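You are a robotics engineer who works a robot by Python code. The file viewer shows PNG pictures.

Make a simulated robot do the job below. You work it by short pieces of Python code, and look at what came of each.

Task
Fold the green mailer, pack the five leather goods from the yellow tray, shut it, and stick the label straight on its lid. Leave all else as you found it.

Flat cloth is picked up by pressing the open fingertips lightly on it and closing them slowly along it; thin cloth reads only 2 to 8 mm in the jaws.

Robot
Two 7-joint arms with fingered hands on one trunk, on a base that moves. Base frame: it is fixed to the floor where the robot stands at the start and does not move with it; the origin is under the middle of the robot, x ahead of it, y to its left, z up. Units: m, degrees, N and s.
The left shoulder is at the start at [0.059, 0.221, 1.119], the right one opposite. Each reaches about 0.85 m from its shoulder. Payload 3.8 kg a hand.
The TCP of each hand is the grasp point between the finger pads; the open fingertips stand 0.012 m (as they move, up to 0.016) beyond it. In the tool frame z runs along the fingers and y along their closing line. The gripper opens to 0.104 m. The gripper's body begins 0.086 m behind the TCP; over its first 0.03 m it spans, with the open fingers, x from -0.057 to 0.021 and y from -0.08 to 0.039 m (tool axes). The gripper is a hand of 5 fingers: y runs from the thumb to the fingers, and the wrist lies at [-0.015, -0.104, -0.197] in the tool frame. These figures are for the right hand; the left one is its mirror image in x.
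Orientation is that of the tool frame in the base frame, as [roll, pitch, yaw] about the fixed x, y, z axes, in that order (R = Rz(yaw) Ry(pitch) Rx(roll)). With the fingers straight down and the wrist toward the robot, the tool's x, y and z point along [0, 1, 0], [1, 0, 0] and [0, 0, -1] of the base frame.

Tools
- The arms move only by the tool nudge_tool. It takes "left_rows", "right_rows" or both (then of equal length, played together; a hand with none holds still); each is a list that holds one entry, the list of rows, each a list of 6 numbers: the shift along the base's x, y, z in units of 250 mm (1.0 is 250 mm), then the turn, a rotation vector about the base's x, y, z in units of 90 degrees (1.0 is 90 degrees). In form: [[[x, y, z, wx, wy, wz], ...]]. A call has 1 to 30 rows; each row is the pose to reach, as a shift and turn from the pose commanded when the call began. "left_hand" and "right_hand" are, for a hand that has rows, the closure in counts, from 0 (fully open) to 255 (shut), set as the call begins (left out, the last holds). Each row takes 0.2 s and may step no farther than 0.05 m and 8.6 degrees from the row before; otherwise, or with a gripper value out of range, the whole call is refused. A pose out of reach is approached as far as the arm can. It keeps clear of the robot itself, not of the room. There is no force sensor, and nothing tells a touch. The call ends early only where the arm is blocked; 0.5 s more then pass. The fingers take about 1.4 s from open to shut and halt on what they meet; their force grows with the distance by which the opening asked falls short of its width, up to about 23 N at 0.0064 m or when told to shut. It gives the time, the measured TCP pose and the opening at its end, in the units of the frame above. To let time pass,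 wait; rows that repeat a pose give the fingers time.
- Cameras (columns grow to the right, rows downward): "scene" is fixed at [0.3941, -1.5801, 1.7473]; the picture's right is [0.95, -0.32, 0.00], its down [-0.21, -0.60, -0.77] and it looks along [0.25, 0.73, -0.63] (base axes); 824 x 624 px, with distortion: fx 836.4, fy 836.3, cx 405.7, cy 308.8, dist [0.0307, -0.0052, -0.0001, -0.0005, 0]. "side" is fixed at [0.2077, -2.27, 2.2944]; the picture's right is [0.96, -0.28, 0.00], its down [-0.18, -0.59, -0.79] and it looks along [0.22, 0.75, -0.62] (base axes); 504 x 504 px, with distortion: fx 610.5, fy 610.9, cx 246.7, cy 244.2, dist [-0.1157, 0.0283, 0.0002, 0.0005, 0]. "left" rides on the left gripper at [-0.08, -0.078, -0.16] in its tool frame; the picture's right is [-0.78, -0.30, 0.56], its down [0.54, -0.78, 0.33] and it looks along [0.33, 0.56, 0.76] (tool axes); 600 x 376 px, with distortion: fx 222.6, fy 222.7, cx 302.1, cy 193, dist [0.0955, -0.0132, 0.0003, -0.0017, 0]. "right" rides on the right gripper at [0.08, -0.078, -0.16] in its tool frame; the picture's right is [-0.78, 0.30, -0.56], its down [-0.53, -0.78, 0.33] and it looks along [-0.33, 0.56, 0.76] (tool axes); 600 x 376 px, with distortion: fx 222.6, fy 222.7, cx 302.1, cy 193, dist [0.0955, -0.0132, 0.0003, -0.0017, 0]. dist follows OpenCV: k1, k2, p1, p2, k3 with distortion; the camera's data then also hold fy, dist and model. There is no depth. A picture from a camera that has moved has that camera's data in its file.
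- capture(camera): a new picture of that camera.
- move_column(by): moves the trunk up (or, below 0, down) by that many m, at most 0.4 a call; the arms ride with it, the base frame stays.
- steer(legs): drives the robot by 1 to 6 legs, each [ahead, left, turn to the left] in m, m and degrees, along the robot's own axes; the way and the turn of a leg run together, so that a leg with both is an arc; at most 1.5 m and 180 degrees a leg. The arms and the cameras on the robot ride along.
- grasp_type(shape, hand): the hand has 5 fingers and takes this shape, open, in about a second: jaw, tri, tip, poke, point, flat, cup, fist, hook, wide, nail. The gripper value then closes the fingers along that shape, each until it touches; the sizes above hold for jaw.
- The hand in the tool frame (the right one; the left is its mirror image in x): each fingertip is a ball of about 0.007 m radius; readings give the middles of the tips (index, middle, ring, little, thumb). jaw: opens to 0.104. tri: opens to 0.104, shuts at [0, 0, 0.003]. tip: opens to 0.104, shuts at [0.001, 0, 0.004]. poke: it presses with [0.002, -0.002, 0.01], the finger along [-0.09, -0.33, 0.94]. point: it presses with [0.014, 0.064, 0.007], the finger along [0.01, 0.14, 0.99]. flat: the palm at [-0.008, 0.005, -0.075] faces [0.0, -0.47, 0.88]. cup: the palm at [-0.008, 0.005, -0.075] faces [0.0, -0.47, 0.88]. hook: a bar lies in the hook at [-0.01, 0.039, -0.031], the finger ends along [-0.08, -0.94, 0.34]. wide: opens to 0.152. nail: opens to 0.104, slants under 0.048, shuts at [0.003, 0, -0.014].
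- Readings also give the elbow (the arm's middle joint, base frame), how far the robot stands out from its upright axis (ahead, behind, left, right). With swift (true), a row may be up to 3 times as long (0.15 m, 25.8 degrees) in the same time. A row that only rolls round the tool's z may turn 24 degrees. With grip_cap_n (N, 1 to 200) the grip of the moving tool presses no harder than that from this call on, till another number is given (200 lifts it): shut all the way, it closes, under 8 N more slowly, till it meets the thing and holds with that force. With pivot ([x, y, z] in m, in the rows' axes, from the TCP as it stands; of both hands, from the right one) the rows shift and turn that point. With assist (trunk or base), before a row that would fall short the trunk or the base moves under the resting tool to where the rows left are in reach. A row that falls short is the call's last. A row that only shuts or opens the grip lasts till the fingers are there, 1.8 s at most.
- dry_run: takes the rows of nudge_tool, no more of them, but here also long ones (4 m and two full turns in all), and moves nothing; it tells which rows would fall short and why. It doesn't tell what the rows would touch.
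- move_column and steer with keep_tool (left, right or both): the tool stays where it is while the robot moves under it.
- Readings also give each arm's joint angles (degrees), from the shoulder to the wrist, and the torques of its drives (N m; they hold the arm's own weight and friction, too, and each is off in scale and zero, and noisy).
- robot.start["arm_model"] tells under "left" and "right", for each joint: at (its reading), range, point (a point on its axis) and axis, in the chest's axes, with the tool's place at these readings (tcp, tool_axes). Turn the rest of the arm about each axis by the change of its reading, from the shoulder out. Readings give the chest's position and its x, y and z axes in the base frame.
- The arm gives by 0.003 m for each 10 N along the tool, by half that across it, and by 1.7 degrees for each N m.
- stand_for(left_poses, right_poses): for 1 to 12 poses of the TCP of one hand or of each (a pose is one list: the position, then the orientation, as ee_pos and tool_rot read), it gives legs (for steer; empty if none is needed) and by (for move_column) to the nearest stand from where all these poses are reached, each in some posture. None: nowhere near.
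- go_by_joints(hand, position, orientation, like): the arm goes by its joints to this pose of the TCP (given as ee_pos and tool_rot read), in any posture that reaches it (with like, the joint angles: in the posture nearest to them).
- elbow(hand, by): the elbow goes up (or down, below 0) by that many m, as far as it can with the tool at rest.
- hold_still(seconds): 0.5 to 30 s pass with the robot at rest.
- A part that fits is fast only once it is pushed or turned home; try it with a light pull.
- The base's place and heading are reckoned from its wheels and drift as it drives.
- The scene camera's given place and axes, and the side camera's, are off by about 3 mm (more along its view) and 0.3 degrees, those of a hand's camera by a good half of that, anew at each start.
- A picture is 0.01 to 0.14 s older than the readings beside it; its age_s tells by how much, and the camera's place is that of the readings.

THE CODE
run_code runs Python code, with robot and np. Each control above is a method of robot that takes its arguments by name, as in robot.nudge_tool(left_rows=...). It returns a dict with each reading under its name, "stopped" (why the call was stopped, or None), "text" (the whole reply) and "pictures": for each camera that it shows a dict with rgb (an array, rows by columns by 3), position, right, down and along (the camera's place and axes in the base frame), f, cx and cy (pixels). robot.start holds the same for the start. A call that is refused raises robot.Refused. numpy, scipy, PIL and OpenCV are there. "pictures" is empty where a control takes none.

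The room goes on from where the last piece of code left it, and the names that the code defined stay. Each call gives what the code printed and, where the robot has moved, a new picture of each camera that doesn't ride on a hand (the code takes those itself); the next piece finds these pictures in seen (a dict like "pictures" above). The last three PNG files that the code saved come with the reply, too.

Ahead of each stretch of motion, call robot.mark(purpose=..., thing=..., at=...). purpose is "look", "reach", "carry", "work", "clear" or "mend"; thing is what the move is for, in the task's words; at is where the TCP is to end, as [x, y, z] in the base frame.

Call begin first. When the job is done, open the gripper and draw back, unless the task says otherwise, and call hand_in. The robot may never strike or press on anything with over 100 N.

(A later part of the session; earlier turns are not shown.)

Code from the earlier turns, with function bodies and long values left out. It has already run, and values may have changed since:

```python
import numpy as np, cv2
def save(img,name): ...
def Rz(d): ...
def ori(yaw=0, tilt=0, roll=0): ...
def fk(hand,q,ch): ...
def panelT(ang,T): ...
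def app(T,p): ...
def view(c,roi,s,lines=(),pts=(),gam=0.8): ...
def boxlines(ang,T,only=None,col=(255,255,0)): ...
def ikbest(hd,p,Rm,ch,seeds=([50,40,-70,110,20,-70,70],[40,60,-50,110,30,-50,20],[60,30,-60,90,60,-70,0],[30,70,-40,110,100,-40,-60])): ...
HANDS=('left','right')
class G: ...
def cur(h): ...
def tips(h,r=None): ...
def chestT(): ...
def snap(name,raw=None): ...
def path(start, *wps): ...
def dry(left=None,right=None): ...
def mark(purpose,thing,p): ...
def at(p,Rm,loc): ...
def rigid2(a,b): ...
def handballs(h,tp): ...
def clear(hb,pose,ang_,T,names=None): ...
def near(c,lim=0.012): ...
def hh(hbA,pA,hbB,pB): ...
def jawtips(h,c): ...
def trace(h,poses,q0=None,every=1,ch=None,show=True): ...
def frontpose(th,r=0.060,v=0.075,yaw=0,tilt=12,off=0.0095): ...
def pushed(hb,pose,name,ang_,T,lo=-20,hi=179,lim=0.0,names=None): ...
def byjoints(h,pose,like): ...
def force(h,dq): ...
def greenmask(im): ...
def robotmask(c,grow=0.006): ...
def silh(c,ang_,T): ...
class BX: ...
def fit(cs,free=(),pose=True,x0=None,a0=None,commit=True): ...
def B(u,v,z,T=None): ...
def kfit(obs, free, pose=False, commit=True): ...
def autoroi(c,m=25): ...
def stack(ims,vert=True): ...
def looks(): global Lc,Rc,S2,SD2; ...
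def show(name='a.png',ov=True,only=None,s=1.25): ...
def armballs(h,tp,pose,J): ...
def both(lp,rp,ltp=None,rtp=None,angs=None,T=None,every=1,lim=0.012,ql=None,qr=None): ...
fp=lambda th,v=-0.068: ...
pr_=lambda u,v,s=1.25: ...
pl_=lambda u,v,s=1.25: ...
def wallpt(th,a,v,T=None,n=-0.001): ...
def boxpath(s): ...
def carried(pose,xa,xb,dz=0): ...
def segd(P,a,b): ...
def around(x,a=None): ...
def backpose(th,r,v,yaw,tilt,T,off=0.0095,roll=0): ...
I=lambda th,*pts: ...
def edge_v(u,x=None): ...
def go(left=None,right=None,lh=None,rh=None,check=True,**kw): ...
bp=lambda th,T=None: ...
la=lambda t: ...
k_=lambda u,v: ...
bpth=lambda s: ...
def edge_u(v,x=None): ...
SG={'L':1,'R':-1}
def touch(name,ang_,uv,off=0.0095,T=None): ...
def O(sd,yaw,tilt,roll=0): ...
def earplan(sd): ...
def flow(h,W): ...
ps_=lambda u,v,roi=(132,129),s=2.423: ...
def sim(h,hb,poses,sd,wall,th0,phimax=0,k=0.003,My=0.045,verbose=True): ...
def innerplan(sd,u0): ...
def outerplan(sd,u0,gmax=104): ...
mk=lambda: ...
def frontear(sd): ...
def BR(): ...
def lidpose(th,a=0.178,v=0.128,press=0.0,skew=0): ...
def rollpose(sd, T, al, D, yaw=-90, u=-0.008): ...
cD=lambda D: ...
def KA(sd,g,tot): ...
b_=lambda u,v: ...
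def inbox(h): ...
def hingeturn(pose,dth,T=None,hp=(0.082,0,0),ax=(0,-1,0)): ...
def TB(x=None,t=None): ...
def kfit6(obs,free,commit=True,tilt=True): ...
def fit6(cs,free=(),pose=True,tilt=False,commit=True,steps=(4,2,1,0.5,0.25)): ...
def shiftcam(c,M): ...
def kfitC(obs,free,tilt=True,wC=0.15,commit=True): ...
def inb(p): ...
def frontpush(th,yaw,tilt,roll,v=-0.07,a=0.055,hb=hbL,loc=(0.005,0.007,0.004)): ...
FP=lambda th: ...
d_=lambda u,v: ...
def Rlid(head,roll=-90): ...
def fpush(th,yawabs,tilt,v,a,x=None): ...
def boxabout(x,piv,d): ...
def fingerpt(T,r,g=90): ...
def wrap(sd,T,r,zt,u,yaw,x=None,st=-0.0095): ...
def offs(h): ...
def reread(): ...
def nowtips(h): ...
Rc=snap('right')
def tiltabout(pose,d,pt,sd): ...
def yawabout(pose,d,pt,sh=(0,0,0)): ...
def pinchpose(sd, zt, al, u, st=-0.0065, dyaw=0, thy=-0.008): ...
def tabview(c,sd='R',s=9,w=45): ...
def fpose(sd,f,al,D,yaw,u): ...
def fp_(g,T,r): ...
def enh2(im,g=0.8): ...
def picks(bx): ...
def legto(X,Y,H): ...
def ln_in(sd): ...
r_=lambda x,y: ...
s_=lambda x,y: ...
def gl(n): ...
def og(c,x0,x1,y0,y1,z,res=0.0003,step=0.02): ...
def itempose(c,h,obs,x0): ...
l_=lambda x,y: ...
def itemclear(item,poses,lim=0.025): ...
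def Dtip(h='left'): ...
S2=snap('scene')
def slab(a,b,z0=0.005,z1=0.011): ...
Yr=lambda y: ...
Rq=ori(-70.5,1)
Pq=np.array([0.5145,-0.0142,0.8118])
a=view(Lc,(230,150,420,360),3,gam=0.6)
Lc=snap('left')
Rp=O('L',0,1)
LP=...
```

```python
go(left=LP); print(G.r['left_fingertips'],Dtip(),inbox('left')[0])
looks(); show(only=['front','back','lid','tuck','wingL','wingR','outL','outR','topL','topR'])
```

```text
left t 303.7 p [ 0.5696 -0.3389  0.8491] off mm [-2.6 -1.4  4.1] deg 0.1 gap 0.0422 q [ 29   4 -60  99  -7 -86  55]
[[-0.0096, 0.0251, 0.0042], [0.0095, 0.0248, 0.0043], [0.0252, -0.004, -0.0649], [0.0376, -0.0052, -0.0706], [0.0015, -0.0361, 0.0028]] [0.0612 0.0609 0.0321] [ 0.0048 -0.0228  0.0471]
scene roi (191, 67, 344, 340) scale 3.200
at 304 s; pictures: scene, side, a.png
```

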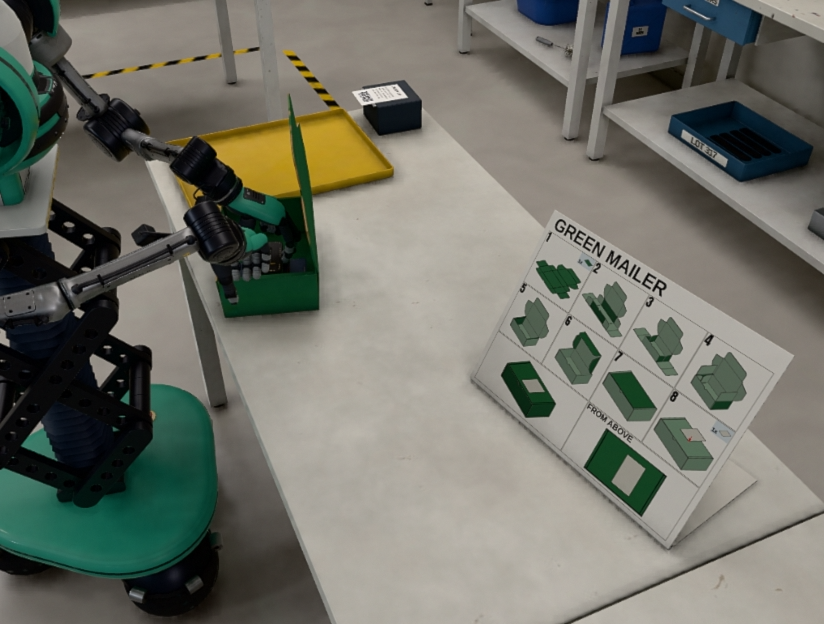

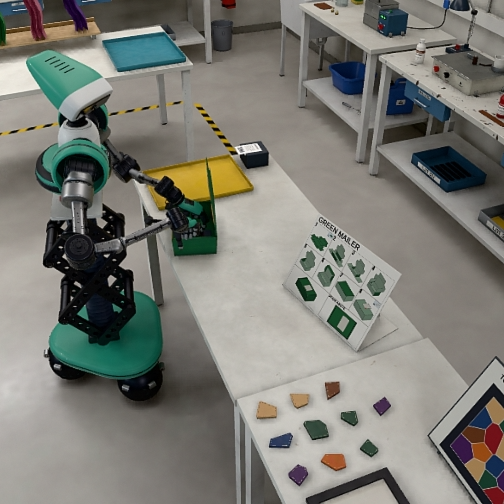

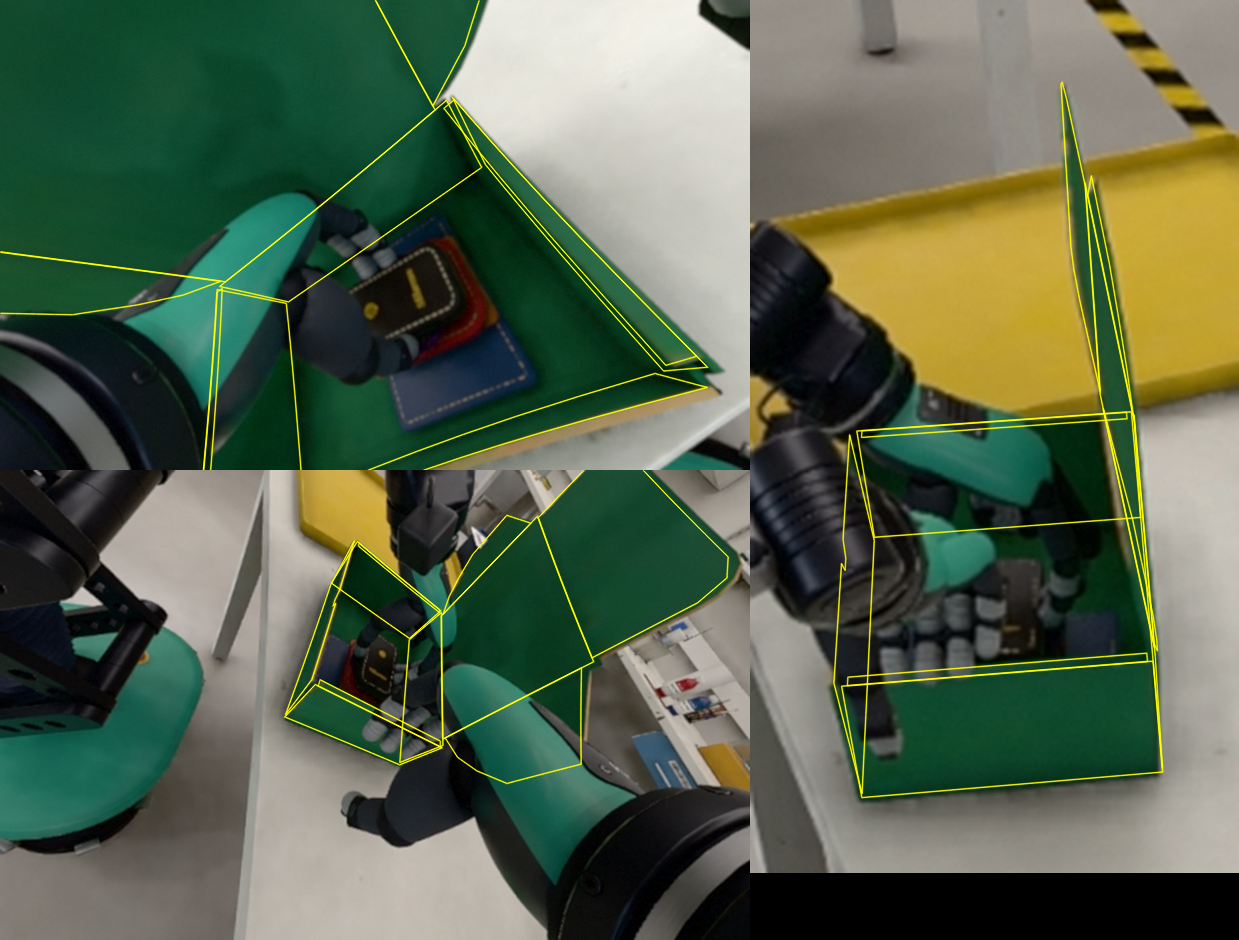

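```python
def A_(**k): return {**BX.a,**k}
def LA(lam,**k): return A_(lid=180-BX.a['back']-lam,**k)
def frameR(y,z):
    y=np.array(y,float); z=np.array(z,float); z/=np.linalg.norm(z); y=y-z*(y@z); y/=np.linalg.norm(y); return np.c_[np.cross(y,z),y,z]
def tuckpose(lam,th,psi,s=0.052,v=0.0):
    Tp=panelT(LA(lam,tuck=th),TB())['tuck']; To=panelT(LA(lam,tuck=psi),TB())['tuck']
    Rm=To[:3,:3]@frameR([0,0,-1],[-1,0,0]); return at(app(Tp,[0.319+s,v,-0.0015]),Rm,(0,0.0005,0.0035))
def wingpose(sd,lam,phi,psi,lamo=None,a=0.114,w=0.049,beta=45):
    sg=SG[sd]; n='wing'+sd; Tp=panelT(LA(lam,**{n:phi}),TB())[n]; To=panelT(LA(lam if lamo is None else lamo,**{n:psi}),TB())[n]; b=np.radians(beta)
    Rm=To[:3,:3]@frameR([0,0,-1],[-np.sin(b),-sg*np.cos(b),0]); return at(app(Tp,[0.159+a,sg*(0.114+w),-0.0015]),Rm,(0,0.0005,0.0035))
print('robot in box frame',inb(app(G.C,[*G.r['robot x, y, heading'][:2],0])), 'shoulders',[np.round(fk(h,G.r[h+'_joint angles'],chestT())[2][1],3) for h in HANDS])
TS=[(84,0,0),(84,8,16),(83,20,32),(82,36,48),(81,52,62),(80,68,74),(79,84,84),(78,98,90),(78,110,95)]
def stand(du,dv=0,dh=0,dz=0):
    cp,cR=chestT(); c=app(G.C,[*G.r['robot x, y, heading'][:2],0]); return c+Rz(dh)@(cp-c)+BR()@[du,dv,0]+[0,0,dz],Rz(dh)@cR
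for du in (0,-0.1):
  for h in HANDS:
    print('--',h,du); ps=[tuckpose(*t,v=0.03 if h=='left' else -0.03) for t in TS]; ch=stand(du); q=ikbest(h,*ps[0],ch,seeds=([30,40,-40,110,10,-90,40],[30,40,40,110,10,-90,-40],[10,60,0,110,40,-90,0]))[0]; trace(h,ps,q,2,ch)
```

```text
robot in box frame [-0.4185  0.0343 -0.802 ] shoulders [array([0.213, 0.017, 1.231]), array([ 0.172, -0.423,  1.231])]
-- left 0
0 [ 80  18 -69 108  39 -98  70] err 0.000 0.0 elb [0.5  0.05 1.17] wr [ 0.52 -0.26  1.28]
2 [ 77  24 -89 127  -1 -97  87] err 0.000 0.0 elb [0.49 0.08 1.16] wr [ 0.42 -0.24  1.17]
4 [  63   23 -105  122  -55  -99   94] err 0.000 0.0 elb [0.46 0.08 1.08] wr [ 0.37 -0.23  1.03]
6 [  46   21 -101  100  -92  -96  105] err 0.000 0.0 elb [0.41 0.08 1.02] wr [ 0.39 -0.23  0.91]
8 [  38   16  -93   82 -109  -98  116] err 0.000 0.0 elb [0.38 0.05 0.99] wr [ 0.43 -0.24  0.85]
-- right 0
0 [ 76  46 -64 125  45 -98  72] err 0.000 0.0 elb [ 0.37 -0.63  1.18] wr [ 0.5  -0.35  1.28]
2 [ 68  51 -80 143  -5 -98  85] err 0.002 0.2 elb [ 0.34 -0.65  1.15] wr [ 0.4  -0.32  1.17]
4 [ 50  49 -95 135 -65 -97  93] err 0.000 0.0 elb [ 0.3  -0.64  1.08] wr [ 0.35 -0.32  1.03]
6 [ 35  43 -91 113 -99 -99 106] err 0.000 0.0 elb [ 0.28 -0.61  1.03] wr [ 0.37 -0.32  0.91]
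8 [  28   36  -82   96 -113 -101  115] err 0.000 0.0 elb [ 0.26 -0.58  1.  ] wr [ 0.41 -0.33  0.85]
-- left -0.1
0 [ 72   5 -56  84  27 -91  50] err 0.000 0.0 elb [0.39 0.01 1.14] wr [ 0.52 -0.26  1.28]
2 [ 62  18 -70 108  -8 -80  70] err 0.000 0.0 elb [0.37 0.08 1.09] wr [ 0.42 -0.24  1.17]
4 [ 50  22 -83 106 -59 -75  93] err 0.000 0.0 elb [0.33 0.1  1.04] wr [ 0.37 -0.23  1.03]
6 [ 44  15 -87  83 -93 -83 116] err 0.000 0.0 elb [0.31 0.07 1.01] wr [ 0.39 -0.23  0.91]
8 [  42    6  -86   61 -106  -92  130] err 0.000 0.0 elb [0.3  0.02 1.  ] wr [ 0.43 -0.24  0.85]
-- right -0.1
0 [ 64  30 -46 103  30 -96  50] err 0.000 0.0 elb [ 0.3  -0.55  1.12] wr [ 0.5  -0.35  1.28]
2 [ 50  42 -56 126  -7 -81  68] err 0.000 0.0 elb [ 0.24 -0.6   1.08] wr [ 0.4  -0.33  1.17]
4 [ 35  44 -67 121 -63 -75  94] err 0.000 0.0 elb [ 0.18 -0.6   1.04] wr [ 0.35 -0.32  1.03]
6 [ 31  37 -71  99 -98 -83 116] err 0.000 0.0 elb [ 0.18 -0.57  1.01] wr [ 0.37 -0.32  0.91]
8 [  31   29  -72   80 -111  -92  128] err 0.000 0.0 elb [ 0.2  -0.53  1.  ] wr [ 0.41 -0.33  0.85]
at 304 s; pictures: none, as the robot has not moved
```

```python
TRIS=np.array([[-0.009,0.008,0.004],[0.009,0.008,0.004],[0.025,-0.005,-0.065],[0.037,-0.005,-0.070],[0,-0.007,0.003]])
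def tritips(c):
    t=TRIS.copy(); g=0.052*(1-c/255); t[:2,1]+=g; t[4,1]-=g; return t
TS=[(84,0,0),(84,7,8),(84,13,16),(84,19,24),(83.5,26,32),(83,33,40),(83,41,47),(82.5,49,54),(82,58,60),(82,67,66),(81.5,76,71),(81,85,75),(81,94,78),(81,103,80),(81,112,81)]
ps=[tuckpose(*t,v=-0.01) for t in TS]
q0=ikbest('left',*ps[0],chestT(),seeds=([60,20,-60,110,30,-95,60],))[0]
Q=both(ps,None,ltp=tritips(255),angs=[LA(t[0],tuck=t[1]) for t in TS],ql=q0,lim=0.03,every=2)
WS=[(82,0,0,82),(82,12,18,82),(81,28,34,82),(80,44,47,82),(79,60,56,82),(78,76,62,82),(76,90,65,82),(72,97,66,80),(62,97,66,76),(52,96,66,72),(42,93,66,68),(33,92,66,65)]
lp=[wingpose('L',*w) for w in WS]; rp=[wingpose('R',*w) for w in WS]
ql=ikbest('left',*lp[0],chestT(),seeds=([40,40,-50,100,40,-70,-20],[50,30,-60,90,60,-70,-60]))[0]; qr=ikbest('right',*rp[0],chestT(),seeds=([20,50,-20,110,60,-70,-20],[20,60,-30,100,70,-60,-40]))[0]
Q=both(lp,rp,ltp=tritips(255),rtp=jawtips('right',250),angs=[LA(w[0],tuck=53,wingL=w[1],wingR=w[1]) for w in WS],ql=ql,qr=qr,lim=0.02)
trace('left',lp,ql,2); trace('right',rp,qr,2)
```

```text
0   L[tuck:th3 -2] R[]
2   L[tuck:th3 -2] R[]
4   L[tuck:th3 -2] R[]
6   L[tuck:th3 -2] R[]
8   L[tuck:th3 -2] R[]
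10   L[tuck:th3 -2] R[]
12   L[tuck:th3 -2] R[]
14   L[tuck:th3 -5] R[]
end q [ 35  14 -90  94 -96 -86 105] [-14  63  10 118  98 -70 -58]
0   L[wingL:th3 -2] R[wingR:idx3 -0]
1   L[wingL:th3 -2] R[wingR:ring3 -1]
2   L[wingL:th3 -2] R[wingR:ring3 -1 j4 lim]
3   L[wingL:th3 -2] R[wingR:mid3 -1 IKERR 0.010 0 j4 lim]
4   L[wingL:th3 -2] R[wingR:idx3 -1 IKERR 0.013 1 j4 lim]
5   L[wingL:th3 -2] R[wingR:idx3 -2 IKERR 0.008 1 j4 lim]
6   L[wingL:idx3 -4] R[wingR:idx3 -3 IKERR 0.002 0 j4 lim]
7   L[wingL:idx3 -5] R[wingR:idx3 -4 j4 lim]
8   L[wingL:idx3 -5] R[wingR:idx3 -4 j4 lim]
9   L[wingL:idx3 -5 tuck:th1 17] R[wingR:idx3 -4 tuck:th1 18]
10   L[wingL:idx3 -4 tuck:th1 10] R[wingR:idx3 -3 outR:lit3 8 topR:lit3 8 tuck:th1 10 efR:lit3 12 inR:ring3 14]
11   L[wingL:idx3 -4 tuck:th1 1 topL:mid3 4 outL:mid3 7 inL:mid3 7 efL:mid3 10 front:ring2 19] R[outR:ring3 -5 wingR:idx3 -3 topR:ring3 -3 efR:ring3 -1 tuck:th1 1 inR:ring3 5]
end q [-18  14 -46 118 -81 -61 149] [-36  17 -25 128 -84 -55 156]
0 [ 22  43 -25 114  62 -47  39] err 0.000 0.0 elb [0.33 0.2  1.03] wr [0.58 0.   1.11]
2 [  2  26 -22 133   2 -59  81] err 0.000 0.0 elb [0.24 0.13 0.96] wr [ 0.47 -0.07  1.09]
4 [ -6   8 -33 134 -36 -70  97] err 0.000 0.0 elb [0.19 0.05 0.94] wr [ 0.42 -0.14  1.09]
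6 [ -7   1 -41 130 -52 -75 106] err 0.000 0.0 elb [0.18 0.01 0.94] wr [ 0.4  -0.19  1.08]
8 [-12   7 -44 128 -62 -69 119] err 0.000 0.0 elb [0.16 0.04 0.94] wr [ 0.37 -0.2   1.04]
10 [-18  13 -45 122 -76 -62 140] err 0.000 0.0 elb [0.13 0.07 0.95] wr [ 0.34 -0.19  0.97]
11 [-18  14 -46 118 -81 -61 149] err 0.000 0.0 elb [0.13 0.08 0.96] wr [ 0.33 -0.18  0.94]
0 [ -9  43  14 120  73 -52  25] err 0.000 0.0 elb [ 0.14 -0.62  1.02] wr [ 0.45 -0.61  1.11]
2 [-20  18  11 141  17 -54  64] err 0.000 0.0 elb [ 0.08 -0.51  0.97] wr [ 0.38 -0.51  1.09]
4 [-22   5  -8 143 -29 -59  90] err 0.013 0.8 elb [ 0.07 -0.43  0.96] wr [ 0.37 -0.41  1.08]
6 [-22   5 -20 143 -47 -69 104] err 0.002 0.2 elb [ 0.07 -0.43  0.96] wr [ 0.37 -0.36  1.08]
8 [-30   9 -24 141 -59 -61 121] err 0.000 0.0 elb [ 0.03 -0.45  0.97] wr [ 0.34 -0.34  1.04]
10 [-37  14 -24 133 -78 -54 146] err 0.000 0.0 elb [ 0.   -0.47  1.  ] wr [ 0.31 -0.34  0.97]
11 [-37  16 -25 128 -84 -55 156] err 0.000 0.0 elb [ 0.   -0.48  1.  ] wr [ 0.3  -0.34  0.94]
at 304 s; pictures: none, as the robot has not moved
```

```python
def backhold(lam=36,v=0.03,g=42,a=0.055):
    th=np.array([0.082-a*np.cos(np.radians(lam))+0.011*np.sin(np.radians(lam)),v,0.077+a*np.sin(np.radians(lam))+0.011*np.cos(np.radians(lam))]); f=np.array([0.0945,v,0.058])
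    y=f-th; D=np.linalg.norm(y); y/=D; z=np.array([0,-1,0])*np.cos(np.radians(g))+np.array([y[2],0,-y[0]])*np.sin(np.radians(g))
    return at(B(*((f+th)/2)),BR()@frameR(y,z),(0,0,0.0035)),D
def cgrip(lam,th,s=0.038,af=0.138,v=0.0,fn=0.010):
    Ts=panelT(LA(lam,tuck=th),TB()); t=app(Ts['tuck'],[0.319+s,v,-0.011]); f=app(Ts['lid'],[0.159+af,v,-fn]); y=f-t; D=np.linalg.norm(y); y/=D
    return at((f+t)/2,np.c_[BR()[:,1],y,np.cross(BR()[:,1],y)],(0,0,0.0035)),D
X0=BX.x.copy()
for du in (0.08,0.11):
    BX.x=X0+np.r_[du*BR()[:2,0],0]; print('=====',du)
    ps=[tuckpose(*t,v=-0.01) for t in TS]; trace('left',ps,ikbest('left',*ps[0],chestT(),seeds=([60,20,-60,110,30,-95,60],))[0],7)
    lp=[wingpose('L',*w) for w in WS]; rp=[wingpose('R',*w) for w in WS]
    ql=ikbest('left',*lp[0],chestT(),seeds=([40,40,-50,100,40,-70,-20],[22,43,-25,114,62,-47,39]))[0]; qr=ikbest('right',*rp[0],chestT(),seeds=([20,50,-20,110,60,-70,-20],[-9,43,14,120,73,-52,25]))[0]
    trace('left',lp,ql,4); trace('right',rp,qr,4)
    for g in (30,45):
        P_,D=backhold(g=g); q,e,er,J,mg=ikbest('left',*P_,chestT()); print('back',g,round(D,3),np.round(q).astype(int),round(e,3),round(er,1),np.round(J[5],2),near(clear(handballs('left',tritips(cD(D))),P_,LA(36,tuck=53,wingL=90,wingR=90),TB())))
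    P_,D=cgrip(33,108); q,e,er,J,mg=ikbest('right',*P_,chestT(),seeds=([0,40,-40,120,-50,-70,90],)); print('C',round(D,3),np.round(q).astype(int),round(e,3),np.round(J[5],2))
    BX.x=X0.copy()
```

```text
===== 0.08
0 [ 85   6 -73  84  40 -87  64] err 0.000 0.0 elb [ 0.5  -0.01  1.2 ] wr [ 0.59 -0.31  1.28]
7 [ 69  15 -96 108 -35 -89  94] err 0.000 0.0 elb [0.48 0.04 1.11] wr [ 0.45 -0.29  1.07]
14 [ 42   9 -88  80 -91 -82 113] err 0.000 0.0 elb [0.4  0.02 1.  ] wr [ 0.47 -0.29  0.91]
0 [ 36  34 -31  95  66 -48  31] err 0.000 0.0 elb [0.38 0.15 1.03] wr [ 0.66 -0.01  1.11]
4 [ 10   8 -31 119 -28 -70  99] err 0.000 0.0 elb [0.27 0.03 0.94] wr [ 0.5  -0.16  1.09]
8 [  3   4 -41 116 -52 -70 119] err 0.000 0.0 elb [0.23 0.02 0.94] wr [ 0.45 -0.21  1.04]
11 [ -6   9 -42 108 -73 -58 145] err 0.000 0.0 elb [0.19 0.05 0.94] wr [ 0.41 -0.2   0.94]
0 [ 12  41   2 103  72 -54  22] err 0.000 0.0 elb [ 0.22 -0.62  1.02] wr [ 0.53 -0.63  1.11]
4 [ -6   6  -6 132 -22 -64  87] err 0.000 0.0 elb [ 0.15 -0.45  0.94] wr [ 0.44 -0.43  1.09]
8 [-14   5 -18 130 -49 -62 113] err 0.000 0.0 elb [ 0.11 -0.43  0.94] wr [ 0.42 -0.36  1.04]
11 [-24   7 -19 120 -75 -47 145] err 0.000 0.0 elb [ 0.06 -0.44  0.96] wr [ 0.38 -0.36  0.94]
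back 30 0.079 [ 60   7 -51  40  87 -68  51] 0.0 0.0 [ 0.76 -0.14  1.03] back:ring1 -10 ebL:lit1 -10 outL:lit1 -9 lid:ring2 -8 inL:lit1 -7 topL:lit1 -6 wingL:lit1 -3
back 45 0.079 [ 73  -8 -54  10  84 -75  34] 0.005 0.3 [ 0.78 -0.17  1.06] back:lit1 -8 lid:lit2 -5 wingL:lit1 6 inL:lit1 10 topL:lit1 10 ebL:lit1 10 outL:lit1 12
C 0.054 [  6  26 -46 130 -40 -73  60] 0.0 [ 0.4  -0.3   1.05]
===== 0.11
0 [ 85   3 -71  75  39 -84  59] err 0.000 0.0 elb [ 0.5  -0.02  1.2 ] wr [ 0.62 -0.32  1.28]
7 [ 68  14 -93 102 -35 -84  94] err 0.000 0.0 elb [0.48 0.04 1.1 ] wr [ 0.48 -0.29  1.07]
14 [ 45   7 -87  74 -89 -81 117] err 0.000 0.0 elb [0.41 0.   1.01] wr [ 0.49 -0.29  0.91]
0 [ 41  30 -32  87  67 -48  26] err 0.000 0.0 elb [0.4  0.13 1.04] wr [ 0.69 -0.02  1.11]
4 [ 15   7 -31 113 -26 -69 100] err 0.000 0.0 elb [0.3  0.03 0.95] wr [ 0.53 -0.17  1.09]
8 [  8   3 -40 111 -49 -70 119] err 0.000 0.0 elb [0.26 0.01 0.94] wr [ 0.48 -0.22  1.04]
11 [ -1   7 -41 104 -70 -57 144] err 0.000 0.0 elb [0.22 0.04 0.94] wr [ 0.44 -0.21  0.94]
0 [ 19  39  -2  96  72 -55  19] err 0.000 0.0 elb [ 0.24 -0.61  1.02] wr [ 0.56 -0.64  1.11]
4 [  0   7  -6 126 -20 -64  88] err 0.000 0.0 elb [ 0.18 -0.46  0.94] wr [ 0.47 -0.44  1.09]
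8 [ -8   5 -17 125 -46 -62 112] err 0.000 0.0 elb [ 0.14 -0.44  0.94] wr [ 0.44 -0.37  1.04]
11 [-19   6 -17 117 -72 -46 142] err 0.000 0.0 elb [ 0.09 -0.44  0.95] wr [ 0.41 -0.36  0.94]
back 30 0.079 [ 70  -6 -45  10  86 -69  36] 0.007 0.3 [ 0.78 -0.14  1.03] back:ring1 -10 ebL:lit1 -10 outL:lit1 -9 lid:ring2 -8 inL:lit1 -7 topL:lit1 -6 wingL:lit1 -3
back 45 0.079 [ 70  -3 -54  21  82 -74  40] 0.028 2.5 [ 0.78 -0.17  1.06] back:lit1 -8 lid:lit2 -5 wingL:lit1 6 inL:lit1 10 topL:lit1 10 ebL:lit1 10 outL:lit1 12
C 0.054 [ 11  26 -45 126 -36 -72  60] 0.0 [ 0.43 -0.3   1.05]
at 304 s; pictures: none, as the robot has not moved
```

```python
BX.x=X0+np.r_[0.08*BR()[:2,0],0]
try:
    lp=[wingpose('L',*w) for w in WS]; rp=[wingpose('R',*w) for w in WS]
    r=dry(left=[(B(-0.03,0.0,0.2),O('L',0,0))]+lp,right=[(B(-0.03,-0.22,0.2),O('R',-40,10))]+rp)
    ps=[tuckpose(*t,v=-0.01) for t in TS]
    r=dry(left=[(B(-0.03,0.0,0.2),O('L',0,0))]+ps)
    for yw,tl in ((0,0),(-30,0),(-45,0),(-45,10),(-60,10)):
        P_=(B(0.104,0.01,0.058),O('L',yw,tl)); q,e,er,J,mg=ikbest('left',*P_,chestT()); hb=handballs('left',tritips(255))
        print(yw,tl,np.round(q).astype(int),round(e,3),np.round(J[5],2),[near(clear(hb,P_,LA(l,tuck=53,wingL=90,wingR=90),TB(),['back','lid']),0.03) for l in (30,40,50)])
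finally: BX.x=X0.copy()
```

```text
dry: every row is in reach
left fingertips at the last pose, as now bent (base frame): [[0.653, -0.2, 0.913], [0.649, -0.194, 0.897], [0.574, -0.18, 0.903], [0.566, -0.174, 0.894], [0.617, -0.246, 0.894]]
right fingertips at the last pose, as now bent (base frame): [[0.596, -0.462, 0.909], [0.591, -0.466, 0.894], [0.581, -0.47, 0.881], [0.565, -0.477, 0.871], [0.584, -0.413, 0.895]]
dry: every row is in reach
left fingertips at the last pose, as now bent (base frame): [[0.661, -0.358, 1.037], [0.665, -0.34, 1.037], [0.601, -0.31, 1.008], [0.597, -0.297, 1.007], [0.662, -0.348, 0.976]]
0 0 [ 64   0 -74  57  27 -63  56] 0.0 [ 0.65 -0.31  1.06] ['lid:th2 -7 back:th2 -6', 'lid:th2 -7 back:th2 -6', 'lid:th2 -8 back:th2 -6']
-30 0 [ 66   5 -75  57  50 -49  18] 0.0 [ 0.68 -0.26  1.06] ['lid:th2 -6 back:th2 -6', 'lid:th2 -6 back:th2 -6', 'lid:th2 -6 back:th2 -6']
-45 0 [ 68   4 -75  50  68 -46  -9] 0.0 [ 0.71 -0.25  1.06] ['back:th2 -4 lid:th2 -4', 'lid:th2 -4 back:th2 -4', 'lid:th2 -4 back:th2 -4']
-45 10 [ 66  12 -79  60  68 -34  -5] 0.0 [ 0.69 -0.22  1.04] ['back:th2 -8 lid:th2 -6', 'back:th2 -8 lid:th2 -6', 'lid:cam -11 back:th2 -8']
-60 10 [ 66   7 -74  48  92 -41 -43] 0.0 [ 0.72 -0.21  1.04] ['back:th2 -3 lid:th2 -2', 'back:th2 -3 lid:th2 -2', 'lid:cam -16 back:th2 -3']
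at 304 s; pictures: scene, side
```

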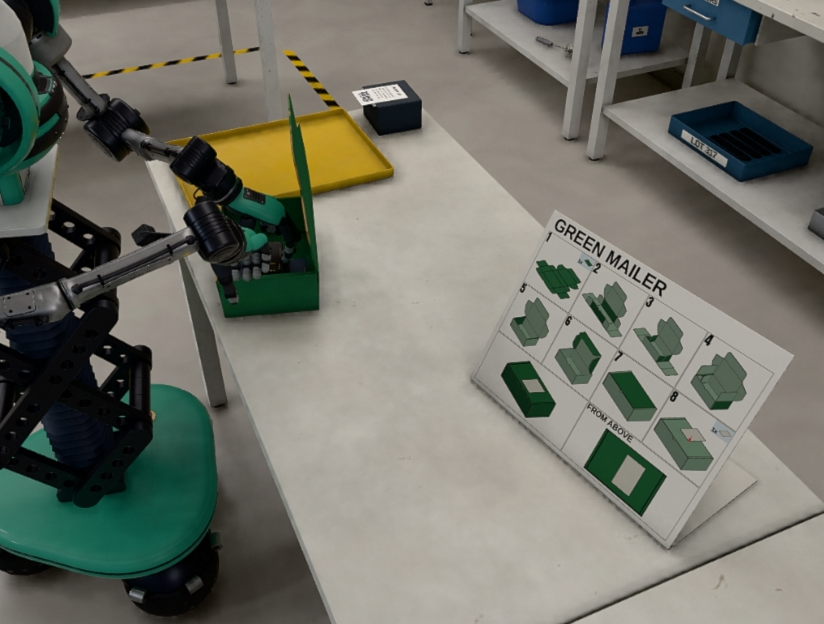

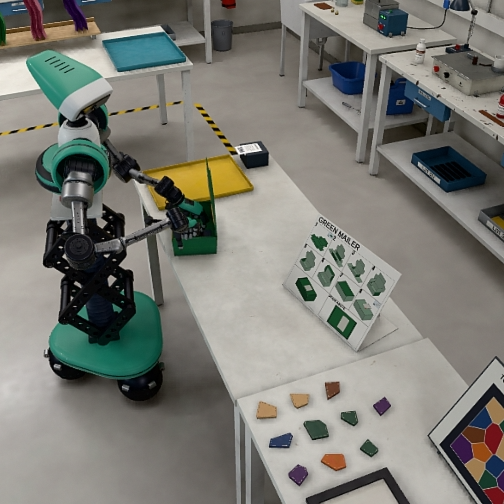

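```python
mark('clear','black leather key case',B(0.008,-0.021,0.062))
go(left=[cur('left')],lh=95,quiet=True); print(Dtip())
Rp=O('L',0,1)
P1=(B(0.009,-0.022,0.061),Rp); print(near(clear(handballs('left',G.r['left_fingertips']),P1,BX.a,TB()),0.03))
gap=min(v[0] for k,v in clear(handballs('left',G.r['left_fingertips']),P1,BX.a,TB(),['lid','back']).values().__class__ and clear(handballs('left',G.r['left_fingertips']),P1,BX.a,TB(),['lid','back']).items())
print(gap)
uP=0.009+gap+0.083
mark('work','green mailer',B(uP,-0.022,0.061))
go(left=path(cur('left'),(*P1,0.018),(B(0.009+gap+0.004,-0.022,0.061),Rp,0.01),(B(uP,-0.022,0.061),Rp,0.016)))
BX.x=X0+np.r_[0.08*BR()[:2,0],0]
looks(); fit6([S2,Rc],['lid']); show(only=['front','back','lid','tuck','wingL','wingR','outL','outR','topL','topR'])
```

```text
[0.0846 0.0856 0.0382]
lid:mid1 4 back:mid2 14
0.003785831255410557
  left t 307.1 p [ 0.6578 -0.3579  0.8638] off mm [-1.2 -1.5  0.8] deg 0.2 gap 0.0637 q [ 42  -1 -58  81   2 -80  53]
box [  0.6464  -0.3317 -14.2911] tilt [0. 0. 0.] {'front': 86.9, 'back': 89.0, 'lid': 6.5, 'ebL': 89.0, 'efL': 89.0, 'topL': 90.0, 'outL': 90.0, 'ebR': 90.0, 'efR': 90.0, 'topR': 90.0, 'outR': 90.0, 'inR': 90.0, 'inL': 90.0, 'wingL': -0.2, 'wingR': -6.4, 'tuck': 0.4}
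scene roi (235, 65, 385, 335) scale 3.200
at 307 s; pictures: scene, side, a.png
```

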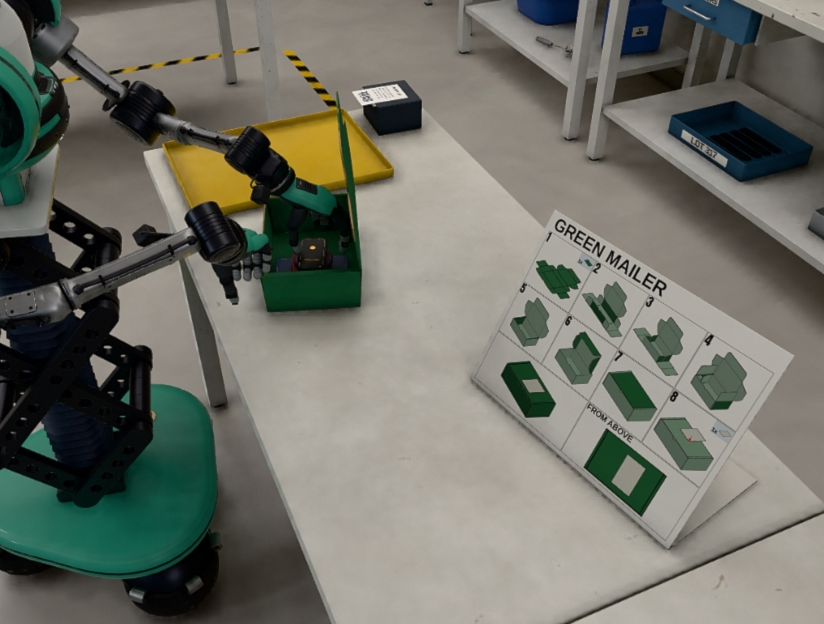

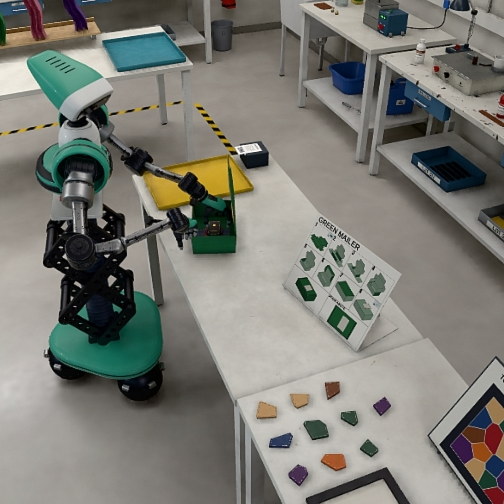

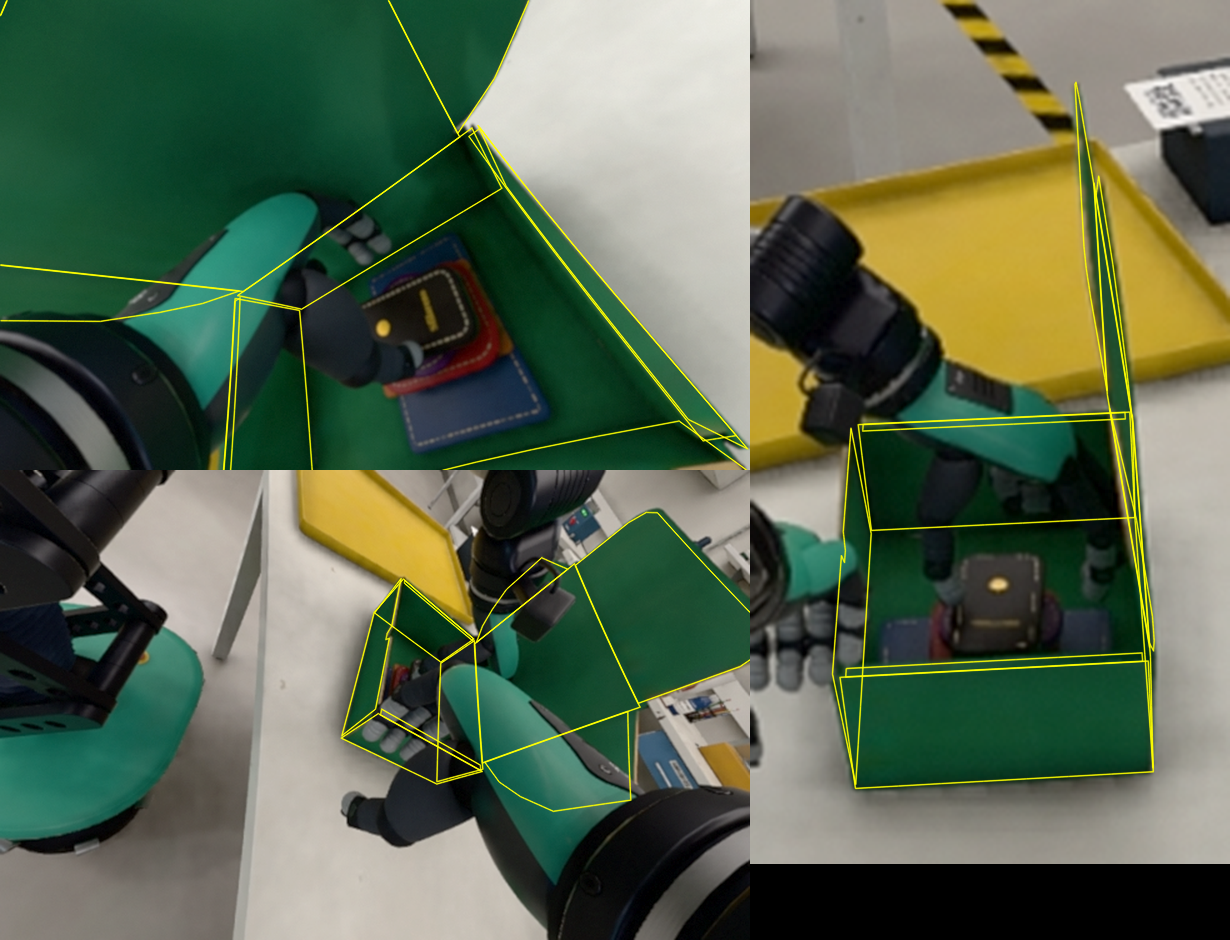

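```python
BX.a.update(wingL=0,wingR=0,tuck=0); lam0=180-89-6.5
PT=tuckpose(lam0,0,0,v=0.0); up=-PT[1][:,2]; print(inb(PT[0]))
LP=path(cur('left'),(B(-0.002,-0.022,0.085),O('L',0,1),0.025),(B(-0.012,-0.015,0.15),O('L',0,3),0.045),(B(-0.018,-0.005,0.28),PT[1],0.048),(B(0.0,0,0.335),PT[1],0.045),(PT[0]+up*0.052-PT[1][:,1]*0.008,PT[1],0.035),(PT[0]+up*0.036,PT[1],0.02))
Q=both(LP,None,ltp=lambda i:tritips(min(150,95+30*i)),lim=0.025)
```

```text
[ 0.0637 -0.      0.2916]
0   L[lid:mid1 8] R[]
1   L[lid:mid1 18] R[]
2   L[lid:mid1 24] R[]
3   L[lid:mid1 22 tuck:mid1 22] R[]
4   L[tuck:mid1 20] R[]
5   L[tuck:mid1 22] R[]
6   L[] R[]
7   L[] R[]
8   L[] R[]
9   L[tuck:th3 24] R[]
end q [ 82   5 -62  85  37 -93  55] [-14  62  11 119  97 -71 -58]
at 307 s; pictures: none, as the robot has not moved
```

```python
mark('reach','green mailer tuck flap',PT[0])
go(left=LP,lh=140)
looks(); show(only=['front','back','lid','tuck','wingL','wingR','outL','outR','topL','topR'])
save(stack([view(S2,(290,40,380,140),8,boxlines(BX.a,TB(),['tuck']),tips('left')),view(Rc,(380,0,600,200),4,boxlines(BX.a,TB(),['tuck','lid']),tips('left'))],False),'b.png')
```

```text
left t 309.6 p [ 0.7017 -0.347   1.1311] off mm [-3.1 -0.4  1.7] deg 0.5 gap 0.0474 q [ 86   6 -66  85  42 -91  58]
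scene roi (235, 65, 385, 335) scale 3.200
at 310 s; pictures: scene, side, a.png, b.png
```

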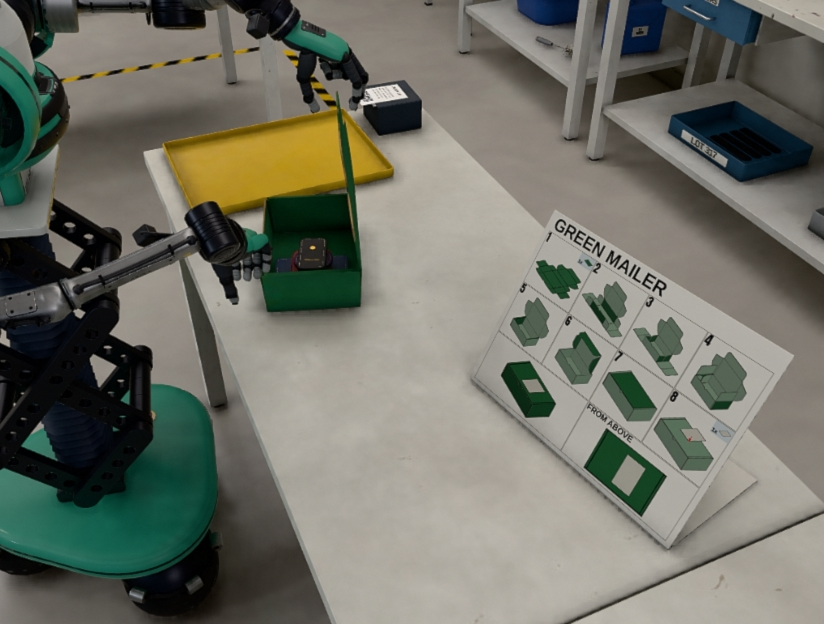

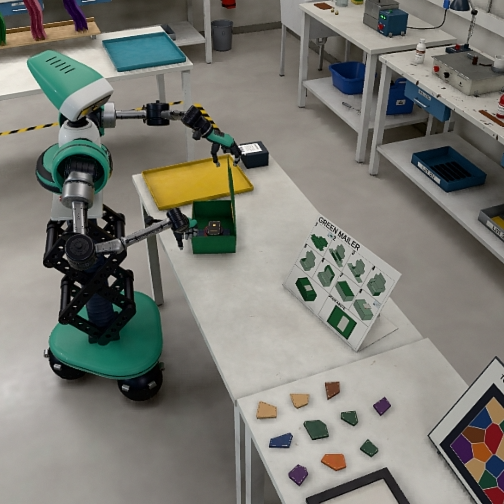

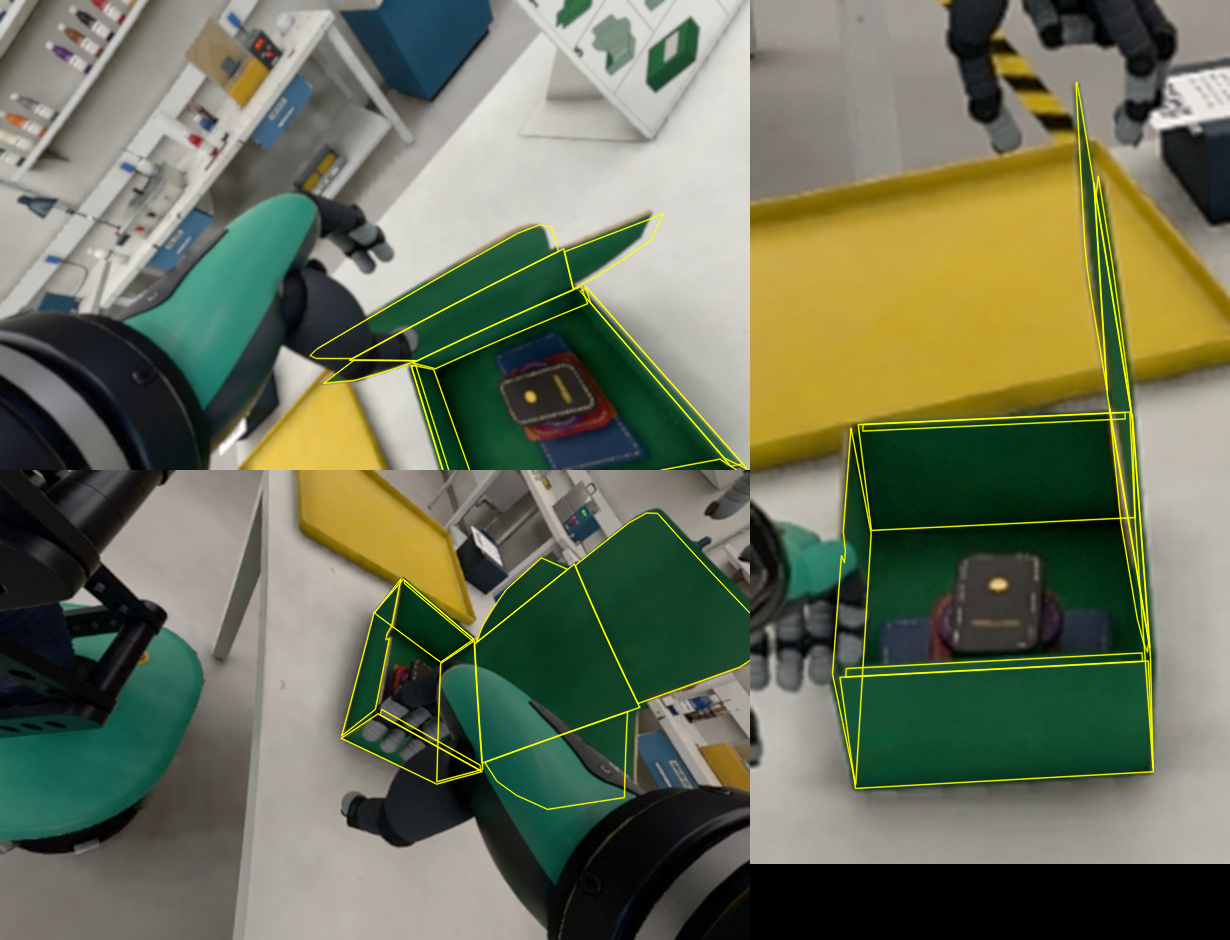

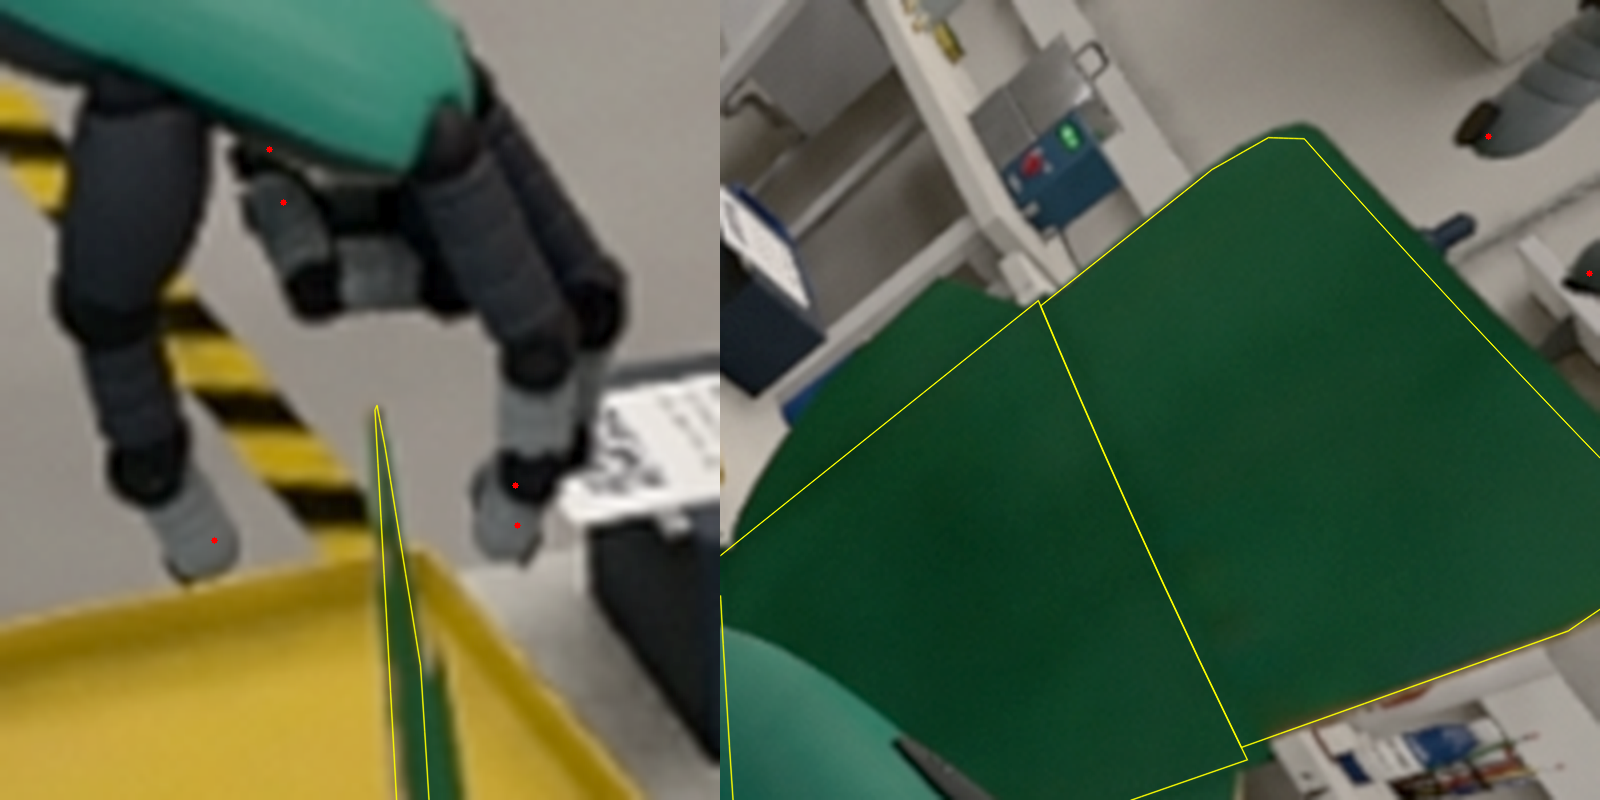

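```python
PT=(PT[0]+PT[1][:,1]*0.001,PT[1])
go(left=path(cur('left'),(PT[0],PT[1],0.014)),lh=190,grip_cap_n=200)
go(left=[PT]*4,lh=255); print(G.r['left_fingertips'],Dtip())
mark('work','green mailer tuck flap',tuckpose(81,112,81)[0])
TS=[(84.5,0,0),(84.5,4,8),(84.5,9,16),(84,15,24),(83.5,22,32),(83,30,39),(83,38,46),(82.5,46,52),(82,54,58)]
ps=[tuckpose(*t,v=0.0) for t in TS[1:]]
go(left=path(cur('left'),*[(p,R_,0.02,8.4) for p,R_ in ps])); print(Dtip())
BX.a=LA(82,tuck=54)
looks(); fit6([S2,Rc],['lid','tuck'],tilt=False); show(only=['front','back','lid','tuck','wingL','wingR','outL','outR','topL','topR'])
```

```text
left t 310.7 p [ 0.707  -0.3494  1.095 ] off mm [-2.1 -1.7  1.3] deg 0.3 gap 0.0255 q [ 82   7 -68  85  39 -88  59]
  left t 312.8 p [ 0.7072 -0.3497  1.0949] off mm [-1.9 -2.   1.2] deg 0.3 gap 0.0 q [ 82   7 -68  85  39 -88  59]
[[-0.0071, 0.004, 0.0037], [0.0074, 0.0039, 0.0044], [0.0255, -0.0067, -0.0631], [0.0363, -0.0065, -0.0681], [0.0002, -0.0073, 0.0028]] [0.0113 0.0112 0.0006]
  left t 315.0 p [ 0.6565 -0.3353  1.0646] off mm [-2.  -0.4  0.5] deg 1.1 gap 0.0 q [  70   18 -100  110  -40  -88   99]
[0.0108 0.0124 0.0034]
box [  0.6787  -0.3449 -22.7663] tilt [0. 0. 0.] {'front': 86.9, 'back': 89.0, 'lid': 25.6, 'ebL': 89.0, 'efL': 89.0, 'topL': 90.0, 'outL': 90.0, 'ebR': 90.0, 'efR': 90.0, 'topR': 90.0, 'outR': 90.0, 'inR': 90.0, 'inL': 90.0, 'wingL': 0.0, 'wingR': 0.0, 'tuck': 21.1}
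scene roi (245, 84, 406, 335) scale 3.200
at 315 s; pictures: scene, side, a.png
```

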